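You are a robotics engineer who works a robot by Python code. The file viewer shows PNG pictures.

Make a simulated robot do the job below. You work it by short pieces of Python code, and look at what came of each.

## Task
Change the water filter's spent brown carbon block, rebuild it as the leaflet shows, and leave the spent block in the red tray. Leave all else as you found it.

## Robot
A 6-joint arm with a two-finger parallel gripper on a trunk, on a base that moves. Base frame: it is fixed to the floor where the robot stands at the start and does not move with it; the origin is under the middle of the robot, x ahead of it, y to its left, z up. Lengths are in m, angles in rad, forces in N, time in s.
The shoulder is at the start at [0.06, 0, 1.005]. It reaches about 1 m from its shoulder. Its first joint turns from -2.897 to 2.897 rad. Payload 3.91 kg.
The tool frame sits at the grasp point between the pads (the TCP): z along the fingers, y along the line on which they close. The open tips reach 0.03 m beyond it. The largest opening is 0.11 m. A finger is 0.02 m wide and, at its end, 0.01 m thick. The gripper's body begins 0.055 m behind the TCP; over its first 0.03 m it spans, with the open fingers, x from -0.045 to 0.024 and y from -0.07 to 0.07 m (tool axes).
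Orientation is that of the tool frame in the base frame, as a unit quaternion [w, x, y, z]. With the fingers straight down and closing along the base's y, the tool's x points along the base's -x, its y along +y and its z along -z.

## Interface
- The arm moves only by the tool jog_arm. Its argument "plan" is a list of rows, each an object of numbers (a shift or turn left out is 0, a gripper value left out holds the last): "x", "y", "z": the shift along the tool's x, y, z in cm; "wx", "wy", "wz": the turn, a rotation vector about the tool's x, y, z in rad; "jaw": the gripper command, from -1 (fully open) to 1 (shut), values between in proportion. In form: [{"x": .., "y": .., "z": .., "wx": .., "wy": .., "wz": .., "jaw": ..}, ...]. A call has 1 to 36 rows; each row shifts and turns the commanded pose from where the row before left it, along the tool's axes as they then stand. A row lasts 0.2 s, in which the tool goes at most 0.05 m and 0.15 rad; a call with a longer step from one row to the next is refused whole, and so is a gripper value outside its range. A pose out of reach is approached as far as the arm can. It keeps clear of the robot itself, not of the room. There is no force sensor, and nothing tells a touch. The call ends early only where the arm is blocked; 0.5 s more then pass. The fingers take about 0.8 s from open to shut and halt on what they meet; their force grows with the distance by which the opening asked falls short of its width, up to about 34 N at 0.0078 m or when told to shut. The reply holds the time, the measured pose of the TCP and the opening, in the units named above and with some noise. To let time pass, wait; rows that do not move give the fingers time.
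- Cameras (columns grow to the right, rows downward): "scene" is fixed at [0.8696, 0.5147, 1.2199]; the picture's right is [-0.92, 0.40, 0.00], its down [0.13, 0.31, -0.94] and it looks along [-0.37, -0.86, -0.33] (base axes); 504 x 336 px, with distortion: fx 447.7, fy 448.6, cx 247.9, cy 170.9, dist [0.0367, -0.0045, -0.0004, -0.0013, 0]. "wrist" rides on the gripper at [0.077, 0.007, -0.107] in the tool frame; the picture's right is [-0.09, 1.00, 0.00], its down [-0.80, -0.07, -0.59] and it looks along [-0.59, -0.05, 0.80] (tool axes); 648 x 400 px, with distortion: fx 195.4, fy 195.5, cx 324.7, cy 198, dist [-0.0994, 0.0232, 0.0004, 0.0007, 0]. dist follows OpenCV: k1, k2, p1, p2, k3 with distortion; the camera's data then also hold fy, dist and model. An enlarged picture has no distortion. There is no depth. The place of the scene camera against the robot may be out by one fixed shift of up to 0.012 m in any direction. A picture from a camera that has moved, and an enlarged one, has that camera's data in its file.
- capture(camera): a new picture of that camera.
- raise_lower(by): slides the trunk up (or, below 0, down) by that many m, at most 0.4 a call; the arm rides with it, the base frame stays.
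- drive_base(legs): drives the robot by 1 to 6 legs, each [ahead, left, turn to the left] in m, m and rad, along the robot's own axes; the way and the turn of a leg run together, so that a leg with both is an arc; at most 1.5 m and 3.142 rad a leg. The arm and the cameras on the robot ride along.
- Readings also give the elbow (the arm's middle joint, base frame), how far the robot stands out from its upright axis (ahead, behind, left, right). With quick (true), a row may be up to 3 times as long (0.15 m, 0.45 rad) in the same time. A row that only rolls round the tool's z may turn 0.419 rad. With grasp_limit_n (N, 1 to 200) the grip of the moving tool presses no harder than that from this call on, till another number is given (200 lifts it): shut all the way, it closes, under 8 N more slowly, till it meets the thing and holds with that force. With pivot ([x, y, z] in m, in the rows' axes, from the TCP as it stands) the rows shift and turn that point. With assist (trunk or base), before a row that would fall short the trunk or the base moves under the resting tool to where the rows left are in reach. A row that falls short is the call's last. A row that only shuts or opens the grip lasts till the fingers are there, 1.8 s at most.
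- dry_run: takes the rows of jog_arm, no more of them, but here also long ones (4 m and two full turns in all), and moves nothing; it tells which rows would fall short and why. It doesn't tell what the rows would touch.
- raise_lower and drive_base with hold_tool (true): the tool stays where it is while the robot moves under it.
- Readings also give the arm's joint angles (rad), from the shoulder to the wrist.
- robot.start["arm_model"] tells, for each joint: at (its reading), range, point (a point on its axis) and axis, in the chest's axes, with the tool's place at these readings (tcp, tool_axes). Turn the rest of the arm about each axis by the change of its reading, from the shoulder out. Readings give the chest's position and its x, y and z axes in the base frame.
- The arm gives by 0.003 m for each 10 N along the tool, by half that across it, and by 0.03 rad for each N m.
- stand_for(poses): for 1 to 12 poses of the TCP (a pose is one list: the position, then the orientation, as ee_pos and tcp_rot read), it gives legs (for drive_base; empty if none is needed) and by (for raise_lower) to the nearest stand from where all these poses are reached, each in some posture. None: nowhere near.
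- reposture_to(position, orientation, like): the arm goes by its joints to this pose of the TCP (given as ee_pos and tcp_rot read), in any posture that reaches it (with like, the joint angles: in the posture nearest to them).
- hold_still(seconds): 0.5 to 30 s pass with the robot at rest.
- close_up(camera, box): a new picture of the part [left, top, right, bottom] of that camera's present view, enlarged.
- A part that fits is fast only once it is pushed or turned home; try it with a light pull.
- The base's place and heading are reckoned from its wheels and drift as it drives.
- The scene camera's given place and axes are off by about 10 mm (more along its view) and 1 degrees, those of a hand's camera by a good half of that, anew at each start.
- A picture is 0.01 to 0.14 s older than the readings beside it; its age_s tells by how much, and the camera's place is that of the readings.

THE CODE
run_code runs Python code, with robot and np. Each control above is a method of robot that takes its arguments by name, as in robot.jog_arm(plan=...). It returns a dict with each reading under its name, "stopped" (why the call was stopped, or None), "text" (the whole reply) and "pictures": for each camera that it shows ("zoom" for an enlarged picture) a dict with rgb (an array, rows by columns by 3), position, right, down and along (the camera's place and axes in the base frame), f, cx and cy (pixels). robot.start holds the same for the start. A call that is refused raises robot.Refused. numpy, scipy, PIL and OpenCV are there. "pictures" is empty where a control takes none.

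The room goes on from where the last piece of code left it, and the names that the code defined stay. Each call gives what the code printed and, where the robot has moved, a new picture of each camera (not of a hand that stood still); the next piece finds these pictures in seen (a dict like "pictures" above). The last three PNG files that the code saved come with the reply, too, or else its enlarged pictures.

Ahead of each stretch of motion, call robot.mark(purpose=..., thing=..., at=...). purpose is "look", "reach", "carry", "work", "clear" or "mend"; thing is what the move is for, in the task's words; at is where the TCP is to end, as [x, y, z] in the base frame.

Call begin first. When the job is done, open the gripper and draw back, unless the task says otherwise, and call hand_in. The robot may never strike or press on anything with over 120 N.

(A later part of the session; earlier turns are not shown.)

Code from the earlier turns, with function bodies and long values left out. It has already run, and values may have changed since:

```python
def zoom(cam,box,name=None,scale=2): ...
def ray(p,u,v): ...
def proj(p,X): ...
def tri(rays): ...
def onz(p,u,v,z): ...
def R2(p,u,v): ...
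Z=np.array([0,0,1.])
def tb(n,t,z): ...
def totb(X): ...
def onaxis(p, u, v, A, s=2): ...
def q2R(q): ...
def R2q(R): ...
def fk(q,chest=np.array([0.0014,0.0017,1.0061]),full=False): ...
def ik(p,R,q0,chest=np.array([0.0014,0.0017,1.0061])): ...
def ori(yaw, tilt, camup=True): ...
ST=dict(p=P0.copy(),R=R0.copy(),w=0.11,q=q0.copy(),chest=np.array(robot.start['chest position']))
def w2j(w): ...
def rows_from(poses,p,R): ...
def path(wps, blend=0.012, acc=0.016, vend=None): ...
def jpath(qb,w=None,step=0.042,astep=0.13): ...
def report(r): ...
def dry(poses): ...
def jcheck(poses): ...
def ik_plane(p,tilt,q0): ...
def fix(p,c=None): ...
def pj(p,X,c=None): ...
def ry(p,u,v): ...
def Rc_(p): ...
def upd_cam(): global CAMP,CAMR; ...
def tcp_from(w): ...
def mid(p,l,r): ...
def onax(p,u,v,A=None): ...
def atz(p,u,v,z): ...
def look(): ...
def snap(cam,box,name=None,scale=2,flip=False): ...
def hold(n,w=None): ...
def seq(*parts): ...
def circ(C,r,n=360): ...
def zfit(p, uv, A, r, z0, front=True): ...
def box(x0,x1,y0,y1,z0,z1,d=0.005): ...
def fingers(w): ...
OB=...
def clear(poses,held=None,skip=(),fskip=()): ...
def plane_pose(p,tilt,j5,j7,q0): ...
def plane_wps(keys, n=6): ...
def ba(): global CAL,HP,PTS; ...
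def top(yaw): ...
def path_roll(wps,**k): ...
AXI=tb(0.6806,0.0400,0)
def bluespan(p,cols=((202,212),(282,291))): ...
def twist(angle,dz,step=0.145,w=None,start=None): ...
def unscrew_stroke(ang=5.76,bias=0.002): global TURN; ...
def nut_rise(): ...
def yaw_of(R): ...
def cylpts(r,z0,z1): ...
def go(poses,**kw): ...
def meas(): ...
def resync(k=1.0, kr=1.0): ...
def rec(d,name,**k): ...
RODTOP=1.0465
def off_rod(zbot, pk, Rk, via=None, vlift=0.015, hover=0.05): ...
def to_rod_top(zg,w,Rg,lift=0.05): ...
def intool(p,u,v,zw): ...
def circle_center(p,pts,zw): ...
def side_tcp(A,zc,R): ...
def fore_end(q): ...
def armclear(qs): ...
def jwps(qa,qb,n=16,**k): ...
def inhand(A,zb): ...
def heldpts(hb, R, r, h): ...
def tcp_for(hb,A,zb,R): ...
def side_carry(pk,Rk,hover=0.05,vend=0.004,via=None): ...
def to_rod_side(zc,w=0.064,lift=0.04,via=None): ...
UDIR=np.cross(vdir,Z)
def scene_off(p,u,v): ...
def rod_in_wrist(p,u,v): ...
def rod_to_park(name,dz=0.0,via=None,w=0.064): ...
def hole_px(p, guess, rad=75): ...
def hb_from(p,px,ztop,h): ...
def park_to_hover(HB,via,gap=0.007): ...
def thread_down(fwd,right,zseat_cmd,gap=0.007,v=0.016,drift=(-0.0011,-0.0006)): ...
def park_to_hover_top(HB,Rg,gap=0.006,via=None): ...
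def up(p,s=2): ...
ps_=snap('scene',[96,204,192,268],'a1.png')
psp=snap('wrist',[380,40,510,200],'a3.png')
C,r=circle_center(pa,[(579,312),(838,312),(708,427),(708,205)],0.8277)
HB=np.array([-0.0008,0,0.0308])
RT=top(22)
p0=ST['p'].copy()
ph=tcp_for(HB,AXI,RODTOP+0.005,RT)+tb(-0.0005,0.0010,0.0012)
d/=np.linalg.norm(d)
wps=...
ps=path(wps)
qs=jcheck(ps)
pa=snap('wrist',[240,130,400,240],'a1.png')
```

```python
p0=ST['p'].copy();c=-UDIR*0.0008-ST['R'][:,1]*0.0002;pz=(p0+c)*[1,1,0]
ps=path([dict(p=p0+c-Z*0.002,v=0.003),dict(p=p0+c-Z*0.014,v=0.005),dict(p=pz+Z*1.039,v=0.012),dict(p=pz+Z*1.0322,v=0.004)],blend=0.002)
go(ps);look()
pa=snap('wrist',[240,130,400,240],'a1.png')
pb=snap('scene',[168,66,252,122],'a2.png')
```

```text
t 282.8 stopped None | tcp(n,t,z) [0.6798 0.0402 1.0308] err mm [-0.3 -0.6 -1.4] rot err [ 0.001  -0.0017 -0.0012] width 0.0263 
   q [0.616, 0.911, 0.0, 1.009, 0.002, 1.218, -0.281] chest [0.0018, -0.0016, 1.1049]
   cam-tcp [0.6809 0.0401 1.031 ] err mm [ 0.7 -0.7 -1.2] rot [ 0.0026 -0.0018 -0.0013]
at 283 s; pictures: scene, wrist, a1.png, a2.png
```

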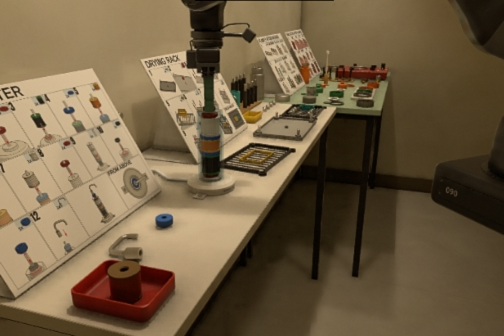

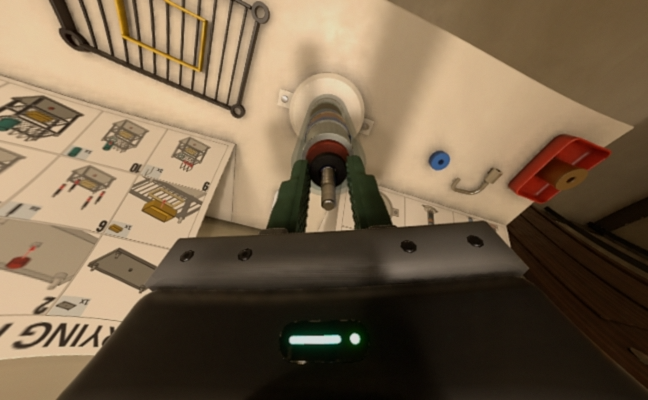

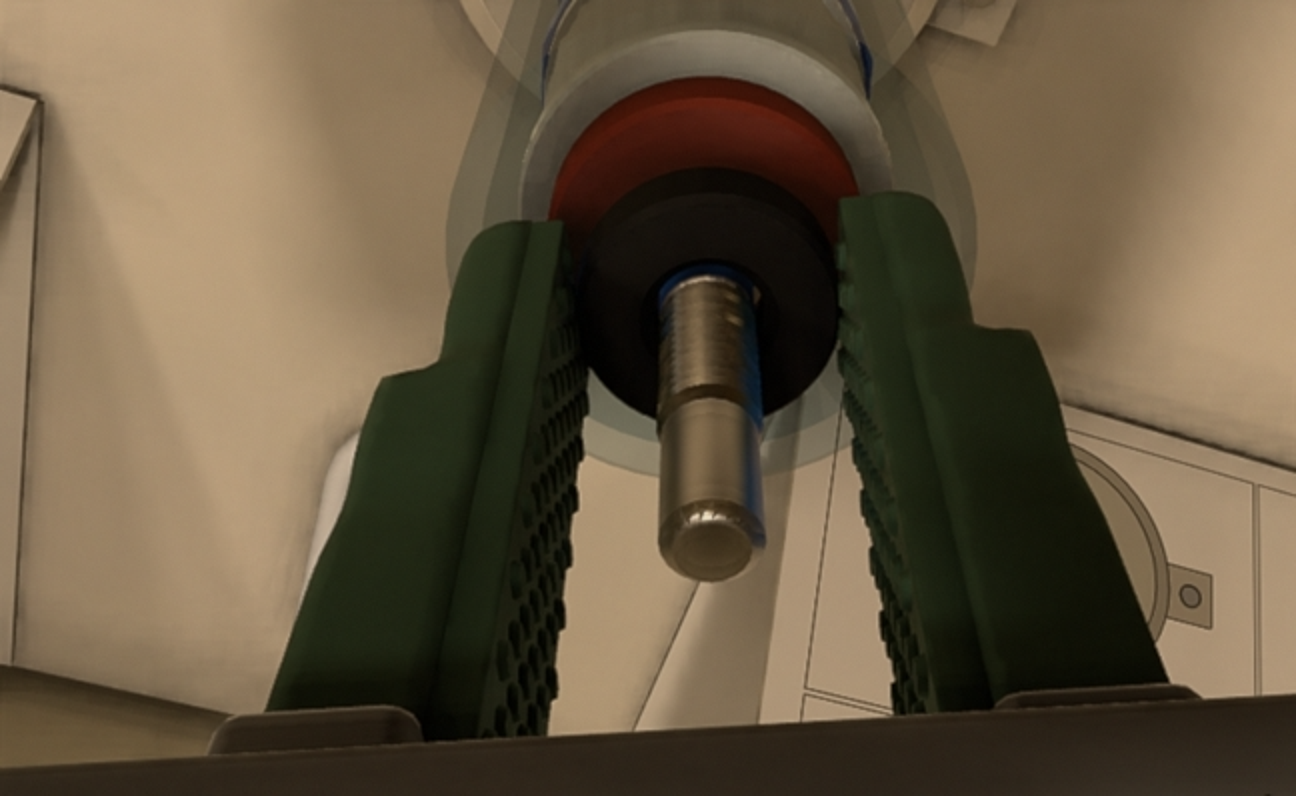

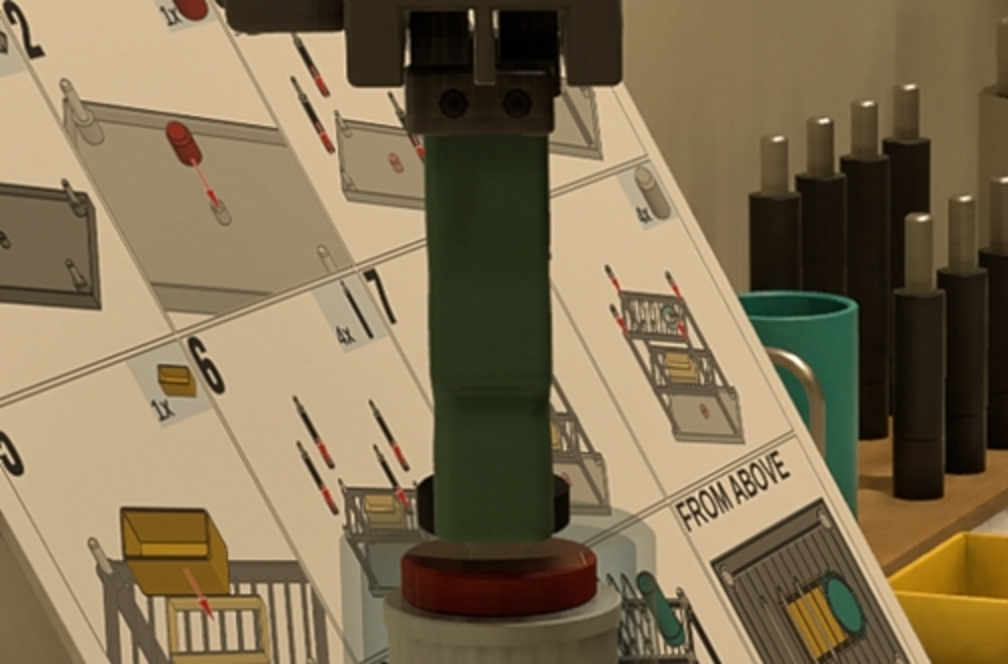

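```python
OB['washer_on']=(0.6806,0.04,0.014,1.0077)
p0=ST['p'].copy()
robot.mark(purpose='clear',thing='black washer',at=list(p0+Z*0.06))
go(seq(hold(2,0.042)))
RN=top(105);pg=tb(0.6937,0.2497,0.8535)
d=(pg-p0)*[1,1,0];d/=np.linalg.norm(d)
wps=[dict(p=p0+Z*0.015,v=0.012,w=0.042),dict(p=p0+Z*0.064,v=0.03,w=0.046),dict(p=p0+Z*0.064+d*0.07,R=top(42),w=0.048),dict(p=pg-d*0.035+Z*0.17,R=top(80)),dict(p=pg+Z*0.07,R=RN),dict(p=pg+Z*0.015,v=0.025),dict(p=pg,v=0.006)]
ps=path(wps);clear(ps);qs=jcheck(ps);armclear(qs)
```

```text
t 283.5 stopped None | tcp(n,t,z) [0.6797 0.04   1.0304] err mm [-0.5 -0.8 -1.8] rot err [ 0.0028 -0.0007 -0.0012] width 0.0418 
   q [0.618, 0.911, 0.0, 1.009, 0.003, 1.22, -0.281] chest [0.002, -0.0018, 1.1048]
rows 21 {'fing-rod': (0.0154, 0), 'fing-stack': (0.0046, 0), 'fing-nut': (0.0067, 18), 'fing-spoutend': (0.0273, 20), 'fing-washer_on': (0.0062, 0), 'fing-table': (0.0032, 20)}
rows 21 min [ 0.31  0.85  0.    0.86 -0.    1.03 -1.42] max [ 0.61  1.26  0.    1.01 -0.    1.37 -0.28] step [0.04 0.04 0.   0.03 0.   0.05 0.11]
{}
at 284 s; pictures: scene, wrist
```

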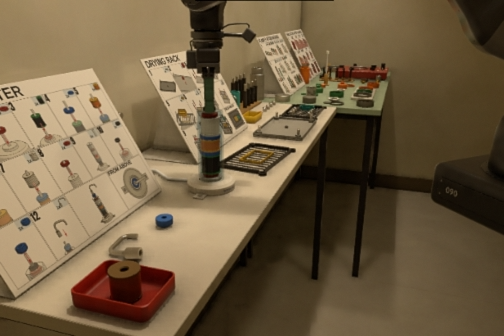

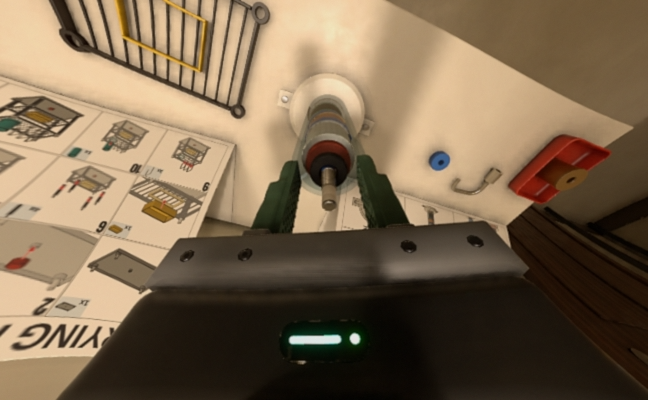

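```python
robot.mark(purpose='reach',thing='blue nut',at=list(pg))
go(ps);look()
pa=snap('wrist',[240,130,400,240],'a1.png')
pb=snap('scene',[120,186,216,250],'a2.png')
```

```text
t 288.0 stopped None | tcp(n,t,z) [0.6954 0.2508 0.8535] err mm [1.7 1.1 0. ] rot err [0.0006 0.0019 0.0005] width 0.047 
   q [0.311, 1.257, 0.0, 0.846, 0.0, 1.038, -1.421] chest [0.0022, -0.0012, 1.1052]
   cam-tcp [0.6952 0.25   0.853 ] err mm [ 1.5  0.3 -0.5] rot [-0.0012  0.0002 -0.003 ]
at 288 s; pictures: scene, wrist, a1.png, a2.png
```

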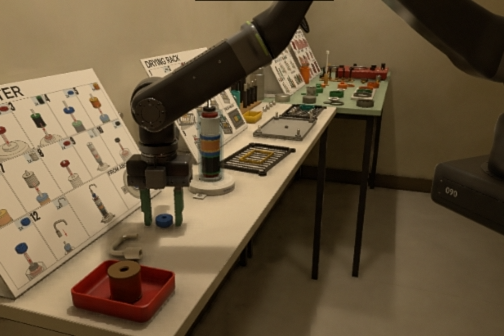

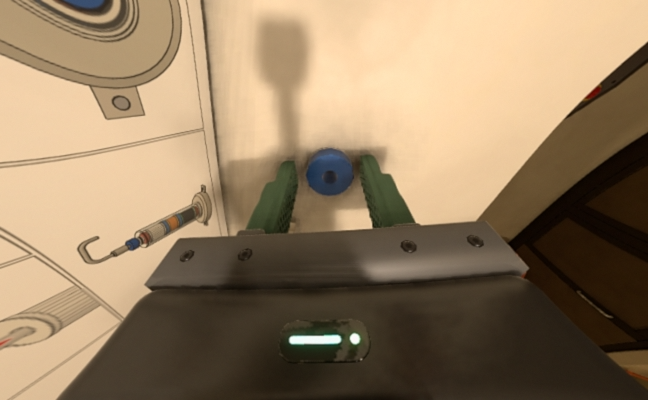

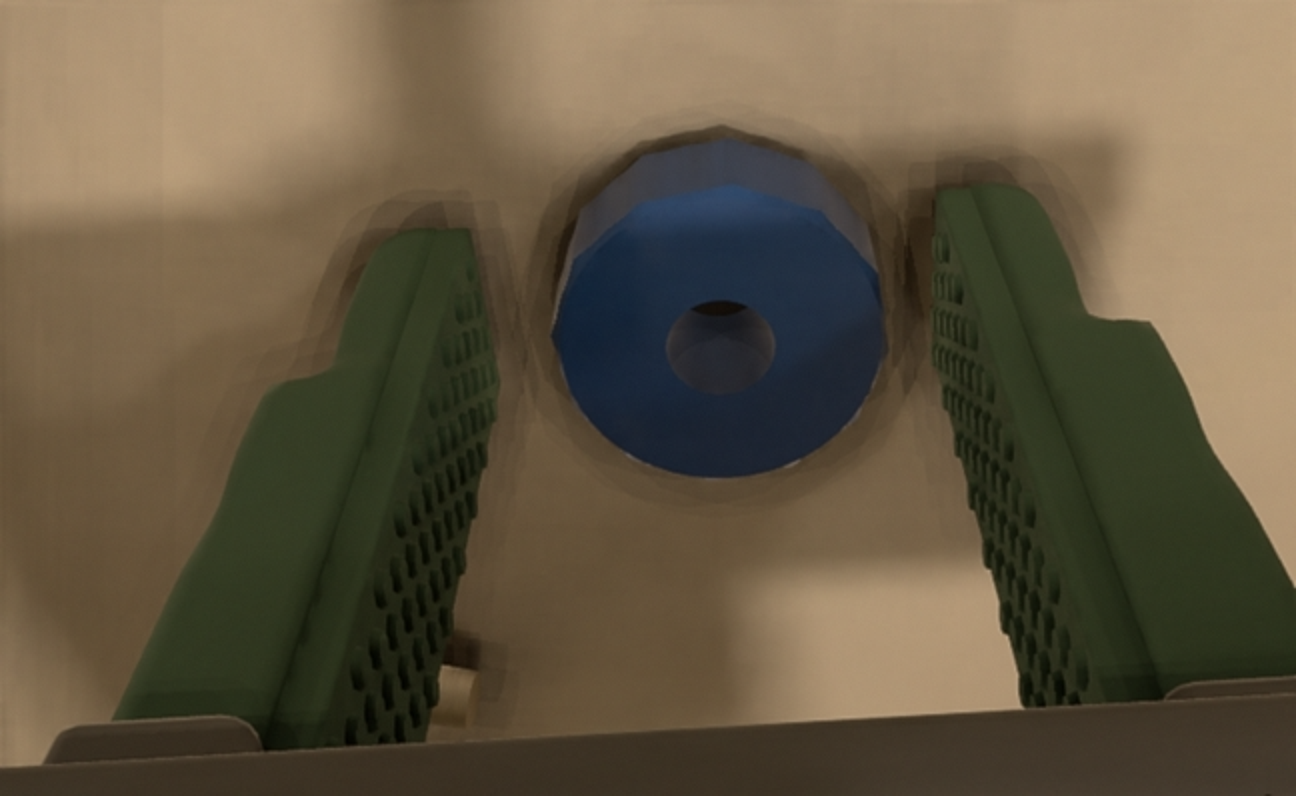

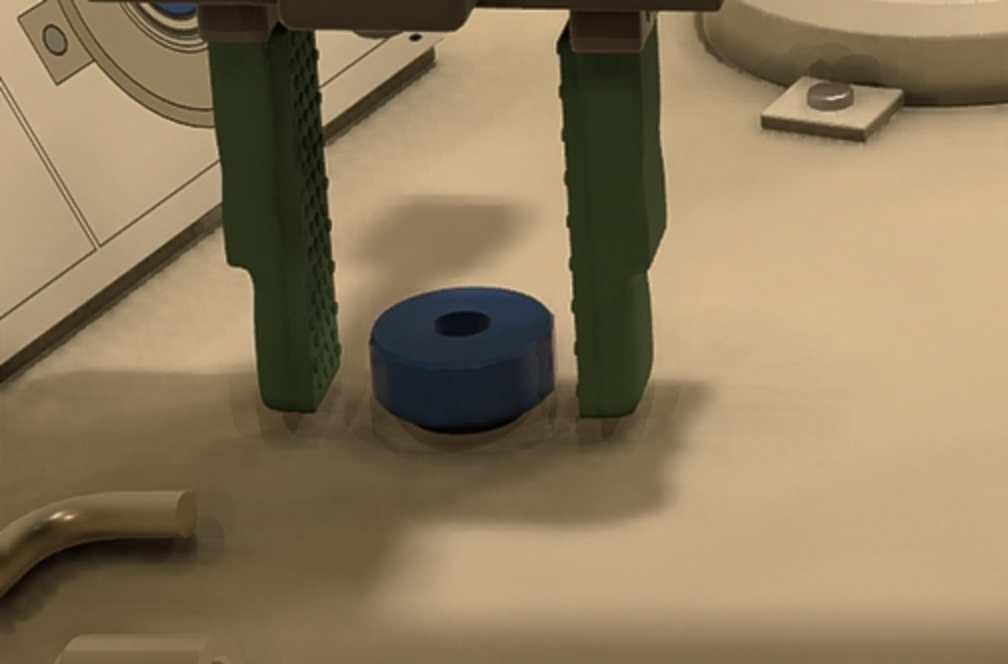

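```python
print(hb_from(pa,(721,348),0.837,0.0167))
go(seq(hold(2,0.0)),grasp_limit_n=200);look()
pa=snap('wrist',[240,130,400,240],'a1.png')
pb=snap('scene',[120,186,216,250],'a2.png')
```

```text
[0.00033752 0.00170003 0.03271211]
t 289.0 stopped None | tcp(n,t,z) [0.6945 0.2495 0.8542] err mm [ 0.8 -0.2  0.7] rot err [-0.0027  0.005  -0.0023] width 0.0329 
   q [0.312, 1.258, 0.0, 0.841, 0.0, 1.044, -1.422] chest [0.0021, -0.0012, 1.1052]
   cam-tcp [0.6961 0.25   0.8528] err mm [ 2.4  0.3 -0.7] rot [-0.0015  0.004  -0.002 ]
at 289 s; pictures: scene, wrist, a1.png, a2.png
```

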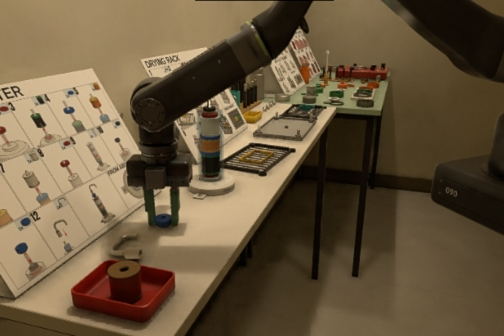

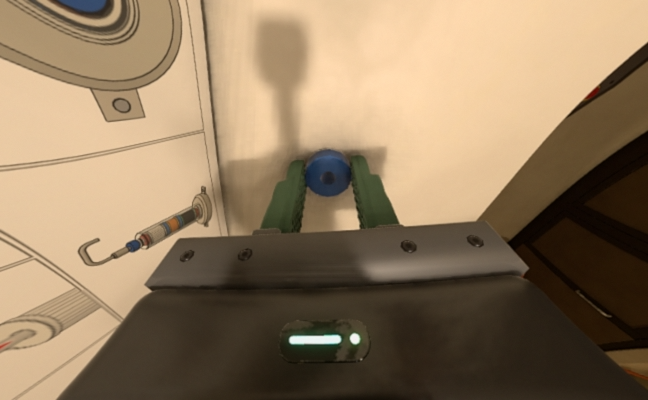

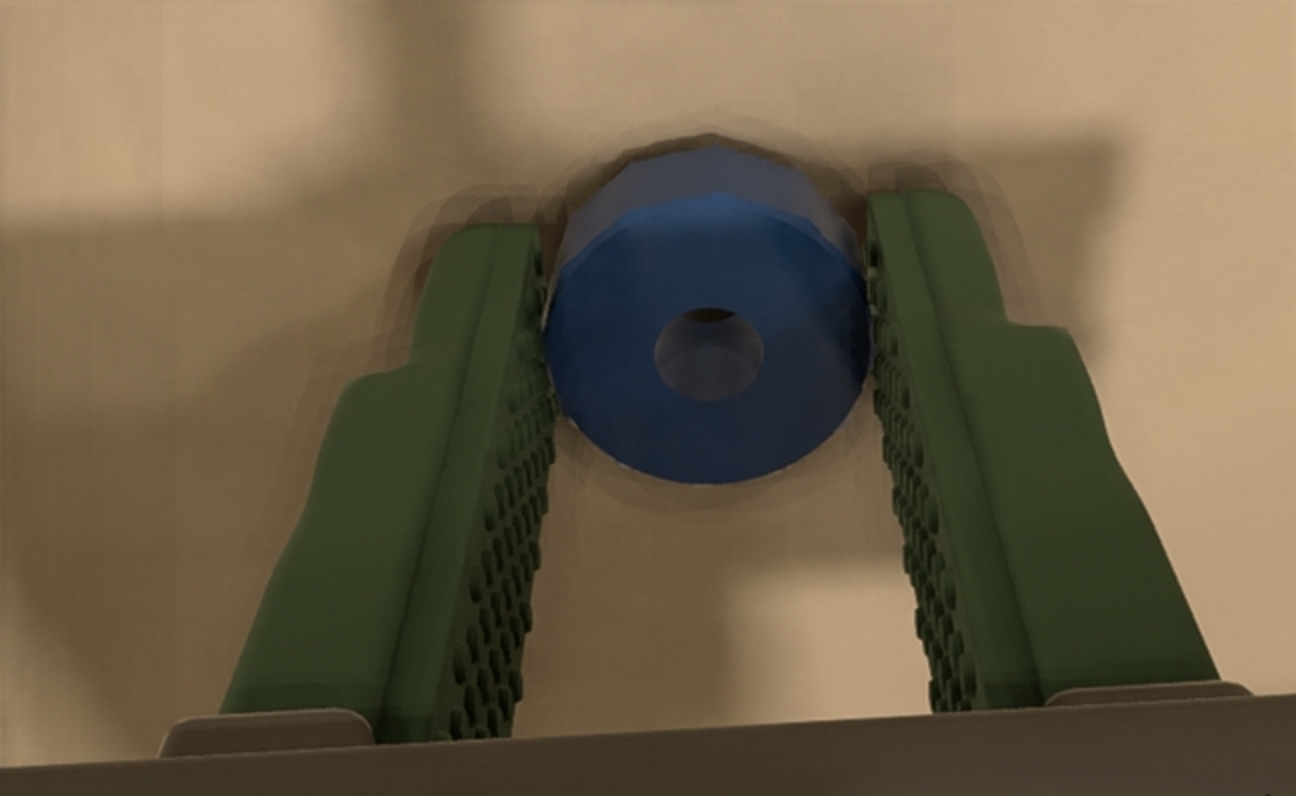

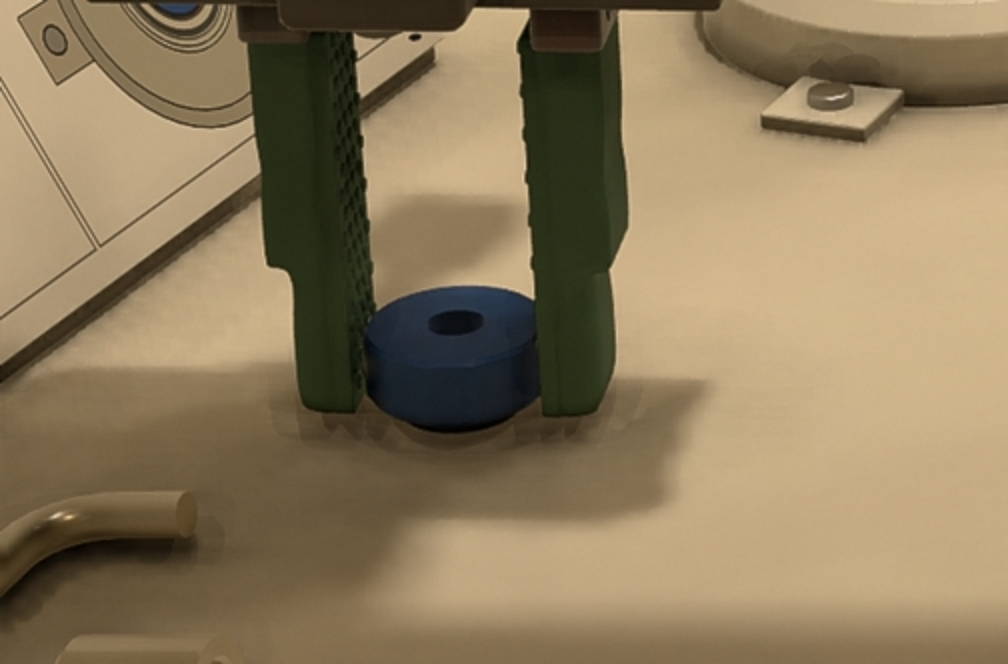

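```python
print(hb_from(pa,(709,355),0.837,0.0167))
HB=np.array([-0.0002,0,0.033]);OB.pop('nut')
RT=top(171.6)
p0=ST['p'].copy();ph=tb(0.6805,0.0405,RODTOP+0.004+0.033+0.001);d=(p0-ph)*[1,1,0];d/=np.linalg.norm(d)
wps=[dict(p=p0+Z*0.006,v=0.005),dict(p=p0+Z*0.05,v=0.03),dict(p=p0*[1,1,0]-d*0.04+Z*1.0,R=top(135)),dict(p=ph+Z*0.022+d*0.08,R=top(165)),dict(p=ph+Z*0.022,v=0.025,R=RT),dict(p=ph,v=0.008)]
ps=path(wps);clear(ps,held=heldpts(HB,RT,0.017,0.0167));qs=jcheck(ps);armclear(qs)
robot.mark(purpose='carry',thing='blue nut',at=list(ph*[1,1,0]+Z*1.047))
go(ps);look()
pa=snap('wrist',[240,130,400,240],'a1.png')
pb=snap('scene',[168,56,252,112],'a2.png')
```

```text
[-0.0002461   0.00038882  0.03254062]
rows 19 {'fing-rod': (0.0142, 18), 'fing-spoutend': (0.0288, 0), 'fing-table': (0.0047, 0), 'held-rod': (0.0129, 18), 'held-table': (0.0017, 0)}
rows 19 min [ 0.31  0.84  0.    0.86 -0.    1.04 -2.89] max [ 0.61  1.25  0.    0.96 -0.    1.39 -1.42] step [0.04 0.04 0.   0.02 0.   0.04 0.15]
{}
t 293.1 stopped None | tcp(n,t,z) [0.6802 0.038  1.0838] err mm [-0.3 -2.5 -0.7] rot err [ 0.0008  0.0044 -0.004 ] width 0.0329 
   q [0.618, 0.859, 0.0, 0.953, -0.002, 1.332, -2.889] chest [0.0018, -0.0017, 1.1046]
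   cam-tcp [0.6811 0.0374 1.0824] err mm [ 0.6 -3.1 -2.1] rot [-0.0017  0.0036 -0.0042]
at 293 s; pictures: scene, wrist, a1.png, a2.png
```

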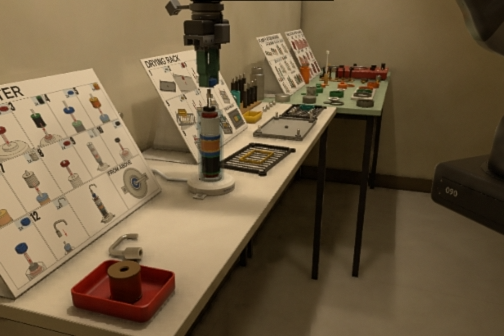

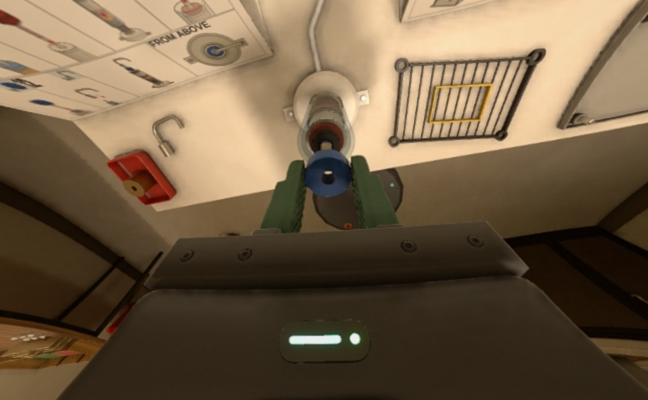

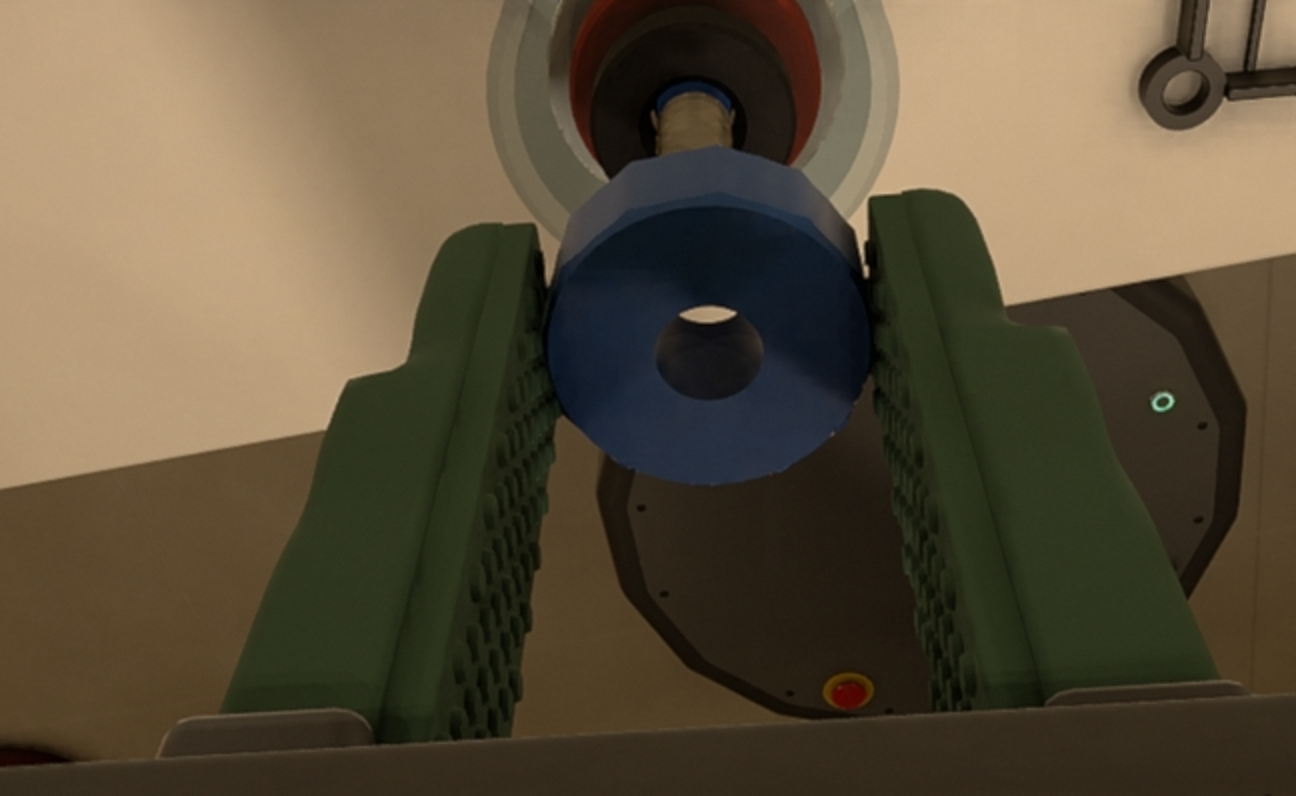

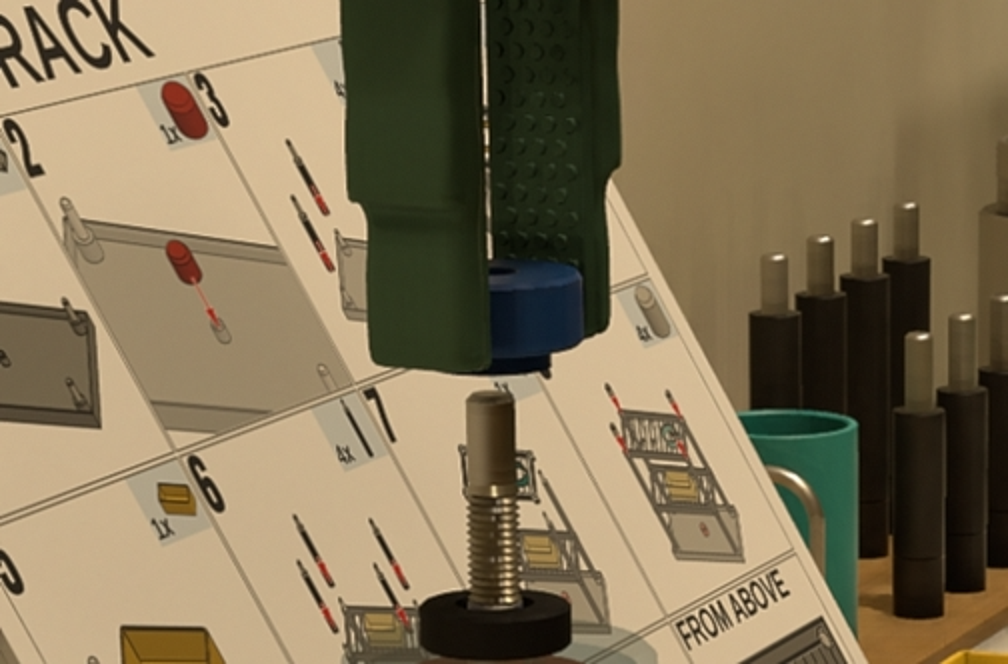

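```python
X=atz(pa,694,128,1.0085);print(totb(X),pa['tR'].T@(X-pa['tp']))
p0=ST['p'].copy();c=tb(-0.0005,0.0014,0)
go(path([dict(p=p0+c-Z*0.0025,v=0.003)],blend=0.001));look()
pa=snap('wrist',[240,130,400,240],'a1.png')
pb=snap('scene',[168,56,252,112],'a2.png')
```

```text
[0.68137507 0.03825467 1.0085    ] [ 0.00036587 -0.00105364  0.07385279]
t 293.7 stopped None | tcp(n,t,z) [0.6809 0.0399 1.0816] err mm [ 0.9 -2.  -0.4] rot err [-0.0006  0.0019 -0.004 ] width 0.0329 
   q [0.616, 0.86, 0.0, 0.953, -0.002, 1.33, -2.887] chest [0.0017, -0.0017, 1.1046]
   cam-tcp [0.6809 0.0388 1.0809] err mm [ 0.9 -3.1 -1.1] rot [-0.0022  0.0031 -0.0038]
at 294 s; pictures: scene, wrist, a1.png, a2.png
```

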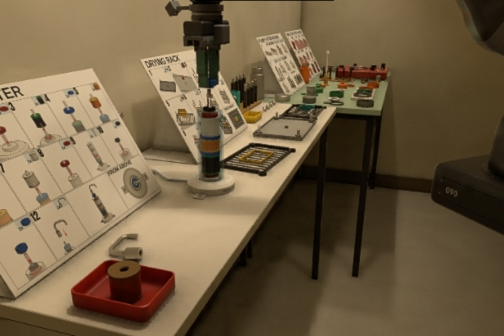

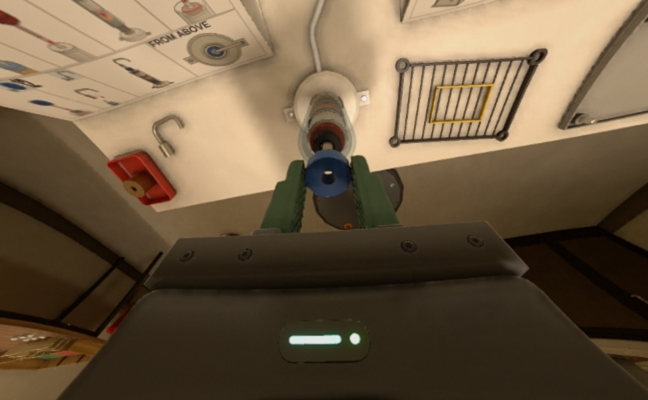

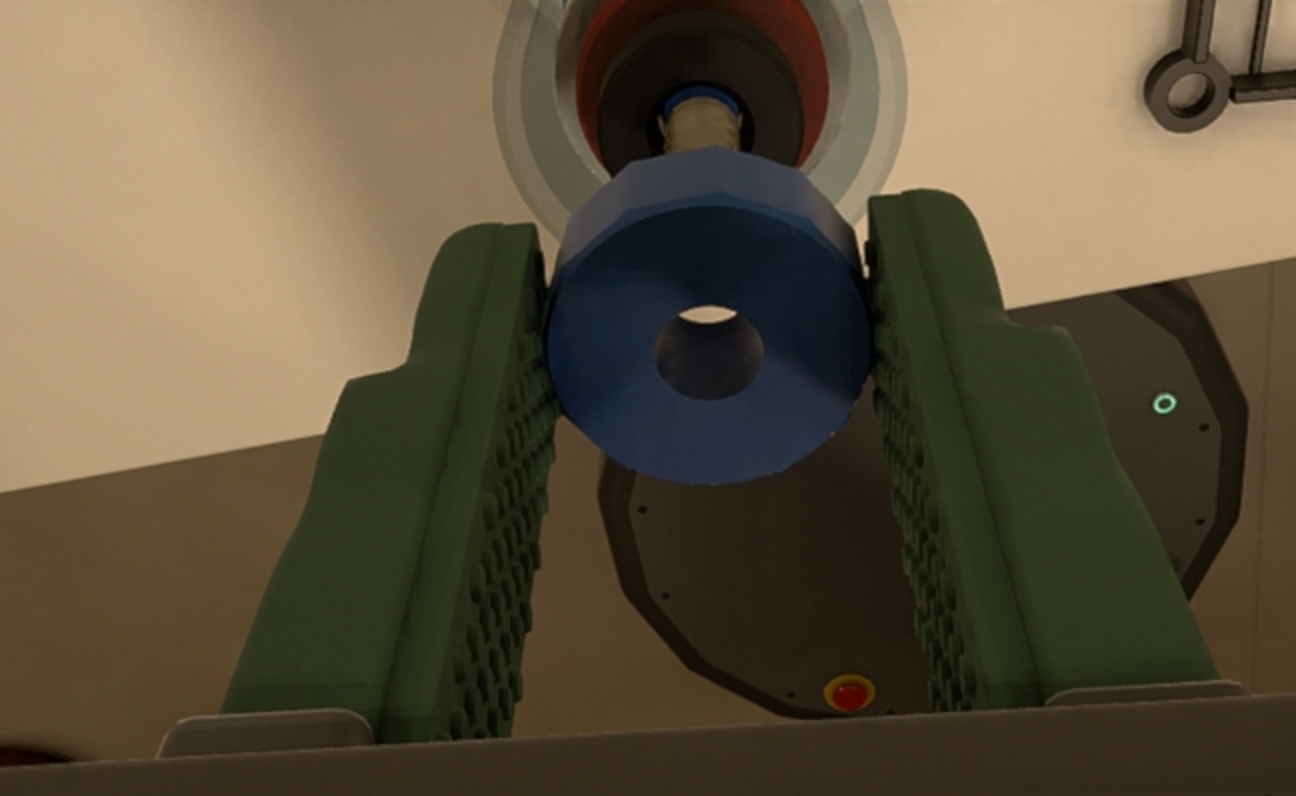

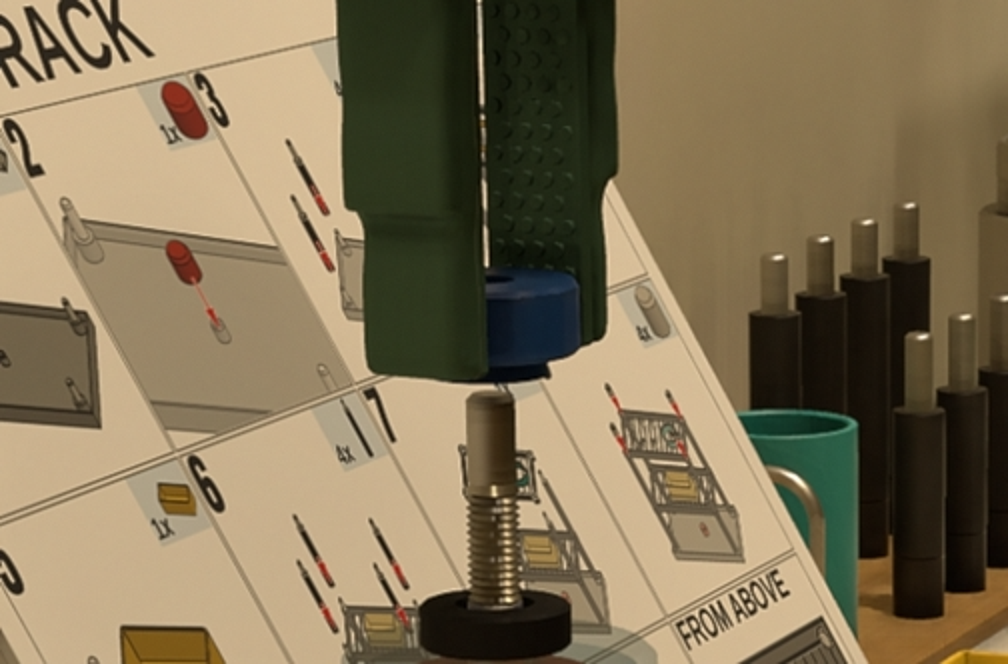

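```python
p0=ST['p'].copy();c=tb(-0.0003,0,0);pz=(p0+c)*[1,1,0]
go(path([dict(p=p0+c-Z*0.009,v=0.004),dict(p=pz+Z*1.052,v=0.007),dict(p=pz+Z*1.0468,v=0.003)],blend=0.001));look()
pa=snap('wrist',[240,130,400,240],'a1.png')
pb=snap('scene',[168,66,252,122],'a2.png');print(bluespan(pb))
```

```text
t 295.5 stopped None | tcp(n,t,z) [0.6799 0.0396 1.0462] err mm [ 0.2 -2.3 -0.6] rot err [-0.0044  0.0008 -0.0022] width 0.0329 
   q [0.613, 0.894, 0.0, 0.997, -0.005, 1.251, -2.883] chest [0.0015, -0.0019, 1.1046]
   cam-tcp [0.6803 0.0399 1.0471] err mm [ 0.6 -2.   0.3] rot [-0.0042  0.0029 -0.0038]
[(0.0, 0.0), (195.11, 40.0)]
at 295 s; pictures: scene, wrist, a1.png, a2.png
```

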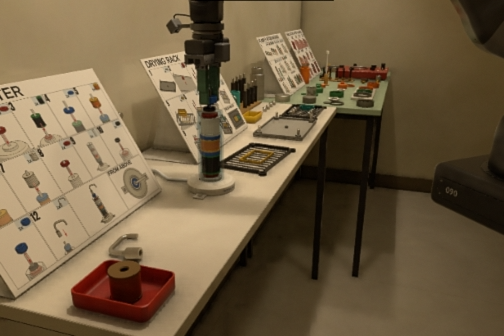

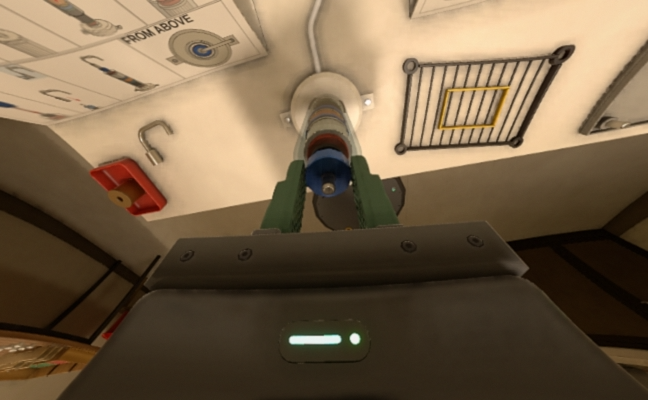

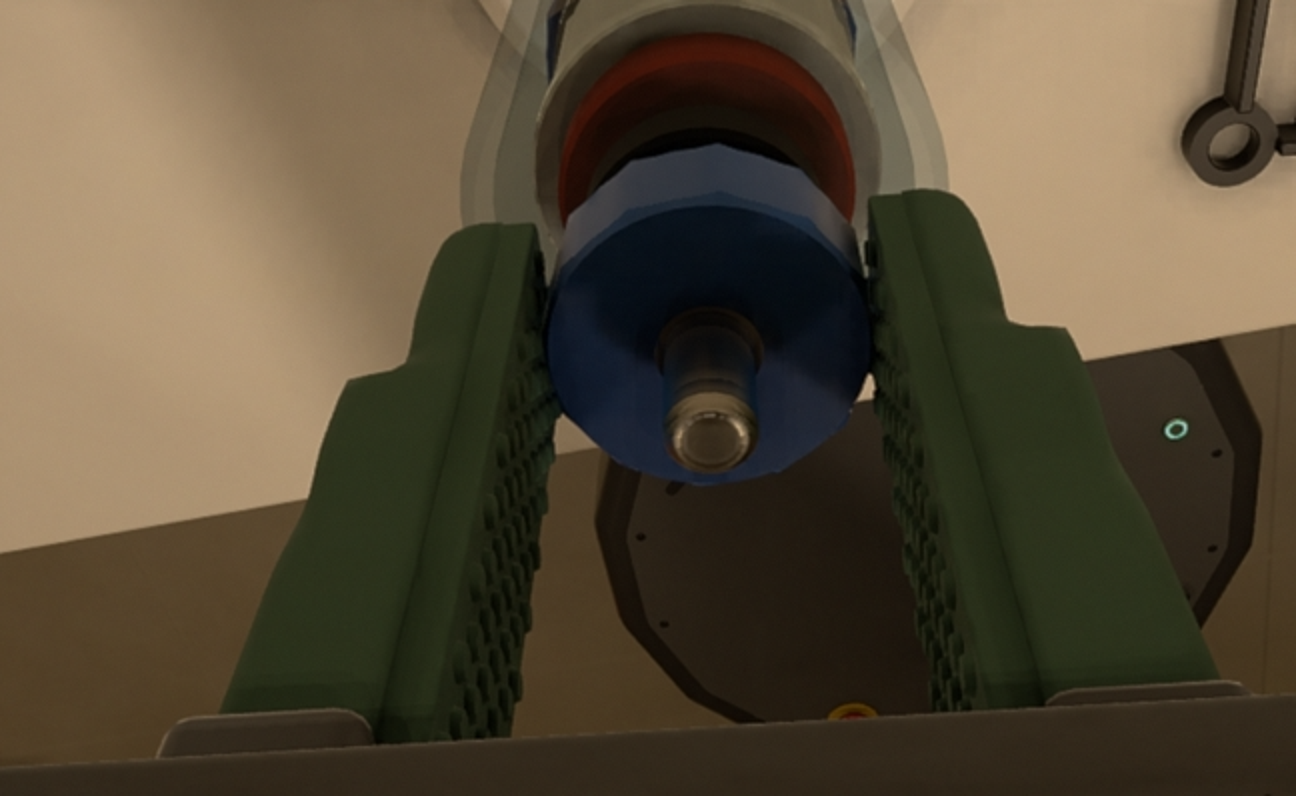

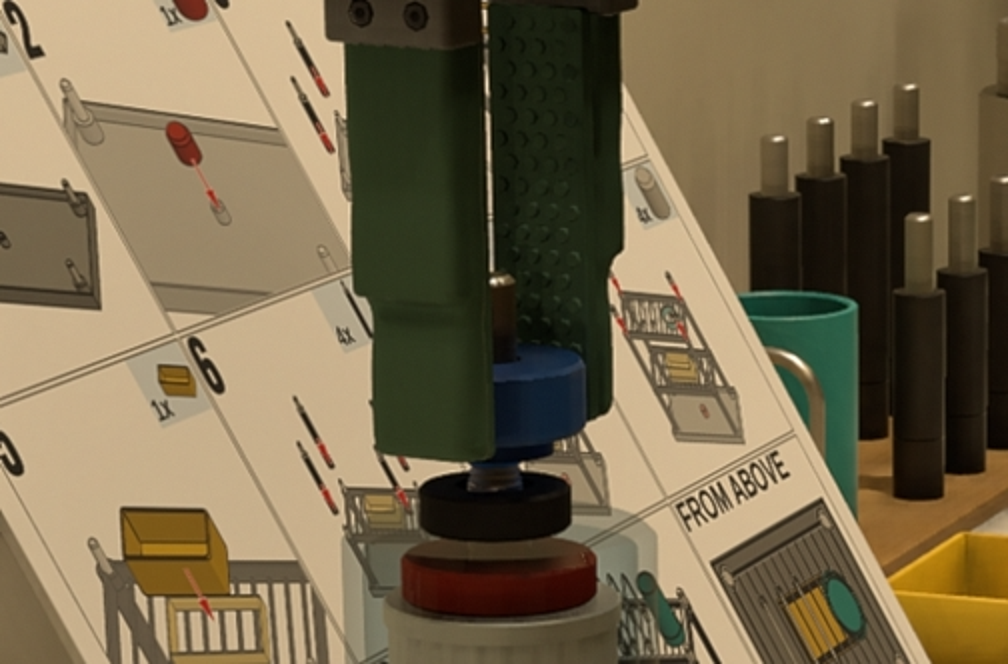

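```python
robot.mark(purpose='work',thing='blue nut',at=list(ST['p']*[1,1,0]+Z*1.0405))
NUT0=(ST['p'].copy(),ST['R'].copy())
a=twist(-0.5,-0.0016,step=0.145)
b=twist(-5.26,-0.0013,step=0.3,start=a[-1])
go(a+b);look()
pa=snap('wrist',[240,130,400,240],'a1.png')
pb=snap('scene',[168,66,252,122],'a2.png');print(bluespan(pb))
```

```text
t 300.6 stopped None | tcp(n,t,z) [0.6803 0.04   1.0446] err mm [ 0.6 -1.9  0.7] rot err [-0.0045 -0.0004 -0.002 ] width 0.0329 
   q [0.613, 0.895, 0.0, 0.997, -0.005, 1.248, 2.875] chest [0.0006, -0.0013, 1.1055]
   cam-tcp [0.6813 0.0391 1.0456] err mm [ 1.6 -2.8  1.7] rot [-0.0041  0.0008 -0.0021]
[(203.67, 26.5), (201.45, 35.6)]
at 301 s; pictures: scene, wrist, a1.png, a2.png
```

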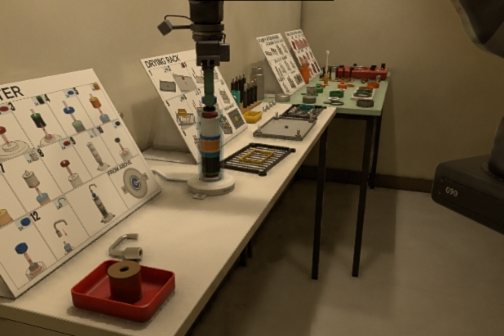

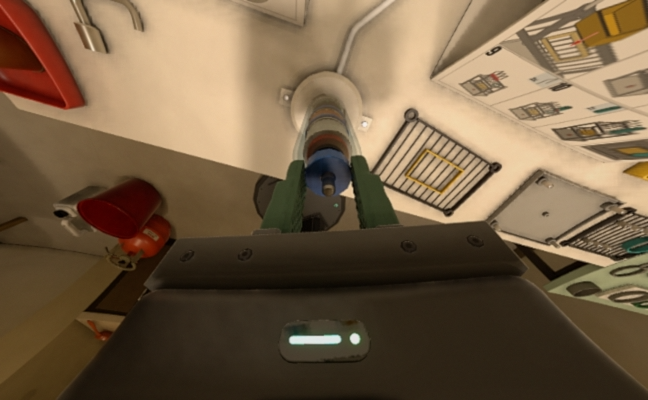

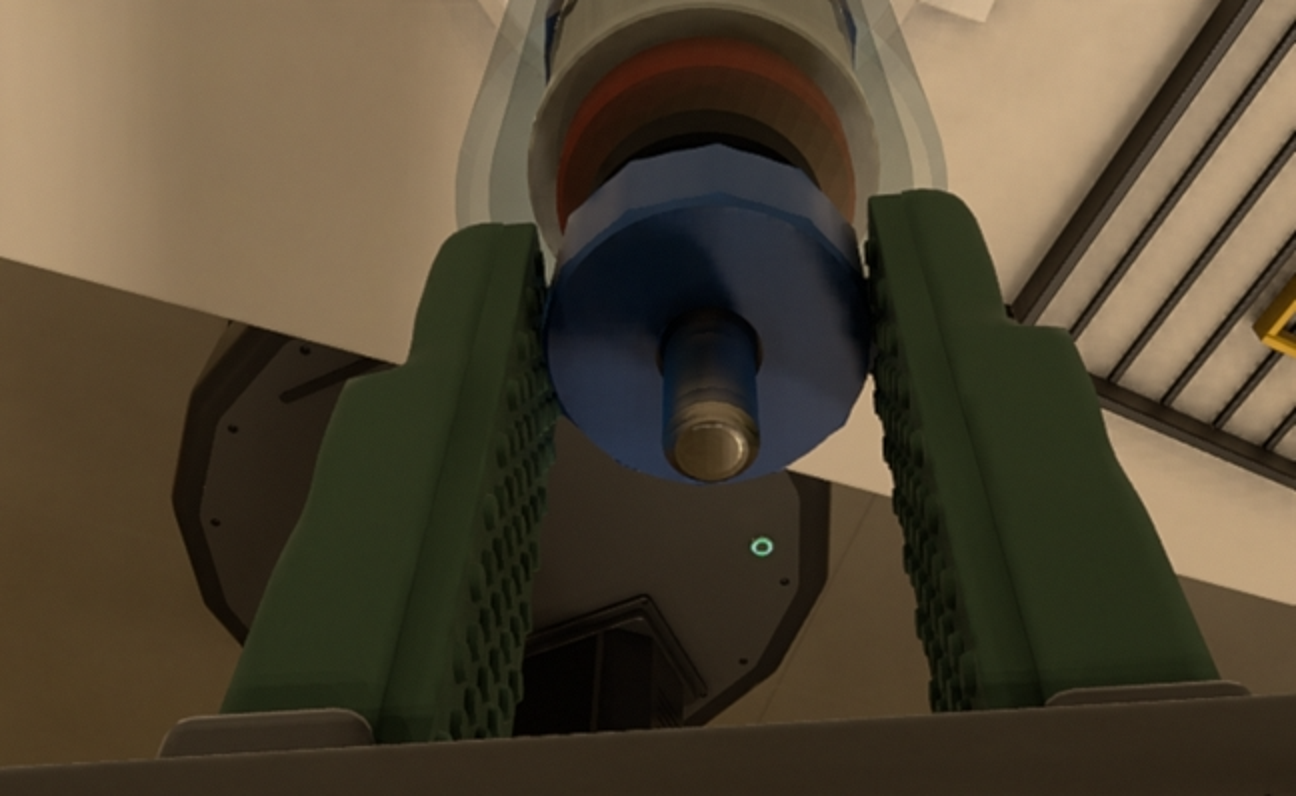

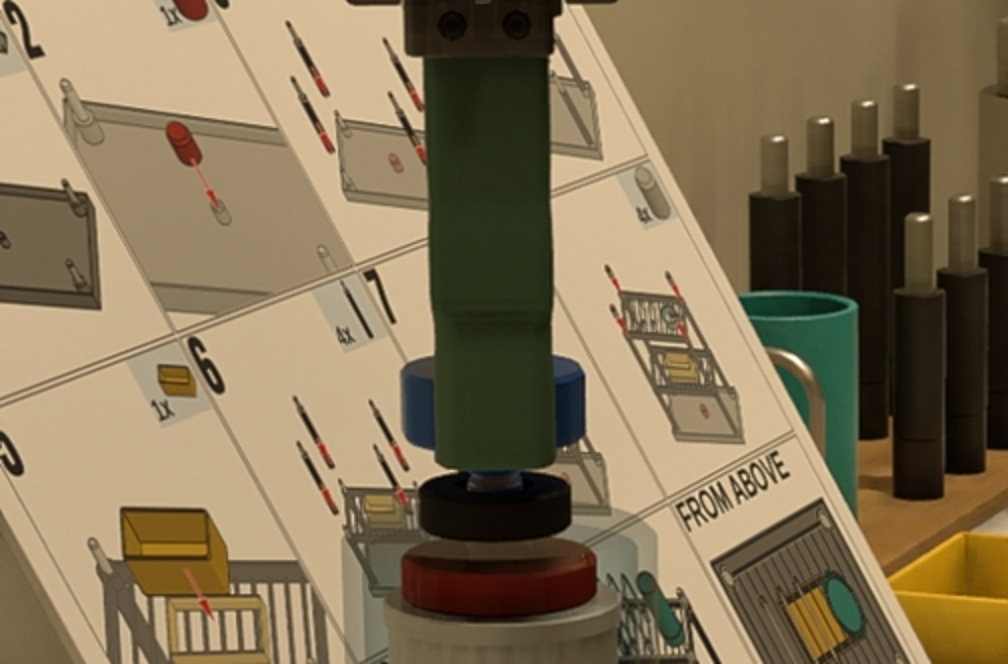

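```python
def stroke(ang=5.76,step=0.34,back=5.76):
    go(seq(hold(2,0.046),twist(back,0,step=0.405,w=0.046),hold(2,0.0)))
    go(twist(-ang,-0.0015*ang/(2*np.pi),step=step));look()
stroke()
pa=snap('wrist',[240,130,400,240],'a1.png')
pb=snap('scene',[168,66,252,122],'a2.png');print(bluespan(pb))
```

```text
t 305.7 stopped None | tcp(n,t,z) [0.6828 0.0396 1.0431] err mm [ 3.1 -2.3 -0.8] rot err [ 0.0038  0.0011 -0.0004] width 0.0327 
   q [0.616, 0.901, 0.0, 0.995, 0.003, 1.246, -2.892] chest [0.0011, -0.0013, 1.1055]
t 309.7 stopped None | tcp(n,t,z) [0.6812 0.0419 1.0425] err mm [ 1.5 -0.  -0. ] rot err [0.0017 0.001  0.0043] width 0.0327 
   q [0.614, 0.901, 0.0, 0.998, -0.002, 1.243, 2.868] chest [0.002, -0.0018, 1.1053]
   cam-tcp [0.6812 0.0403 1.0416] err mm [ 1.5 -1.6 -0.9] rot [-0.0017  0.0018  0.0029]
[(207.42, 25.6), (205.01, 36.0)]
at 310 s; pictures: scene, wrist, a1.png, a2.png
```

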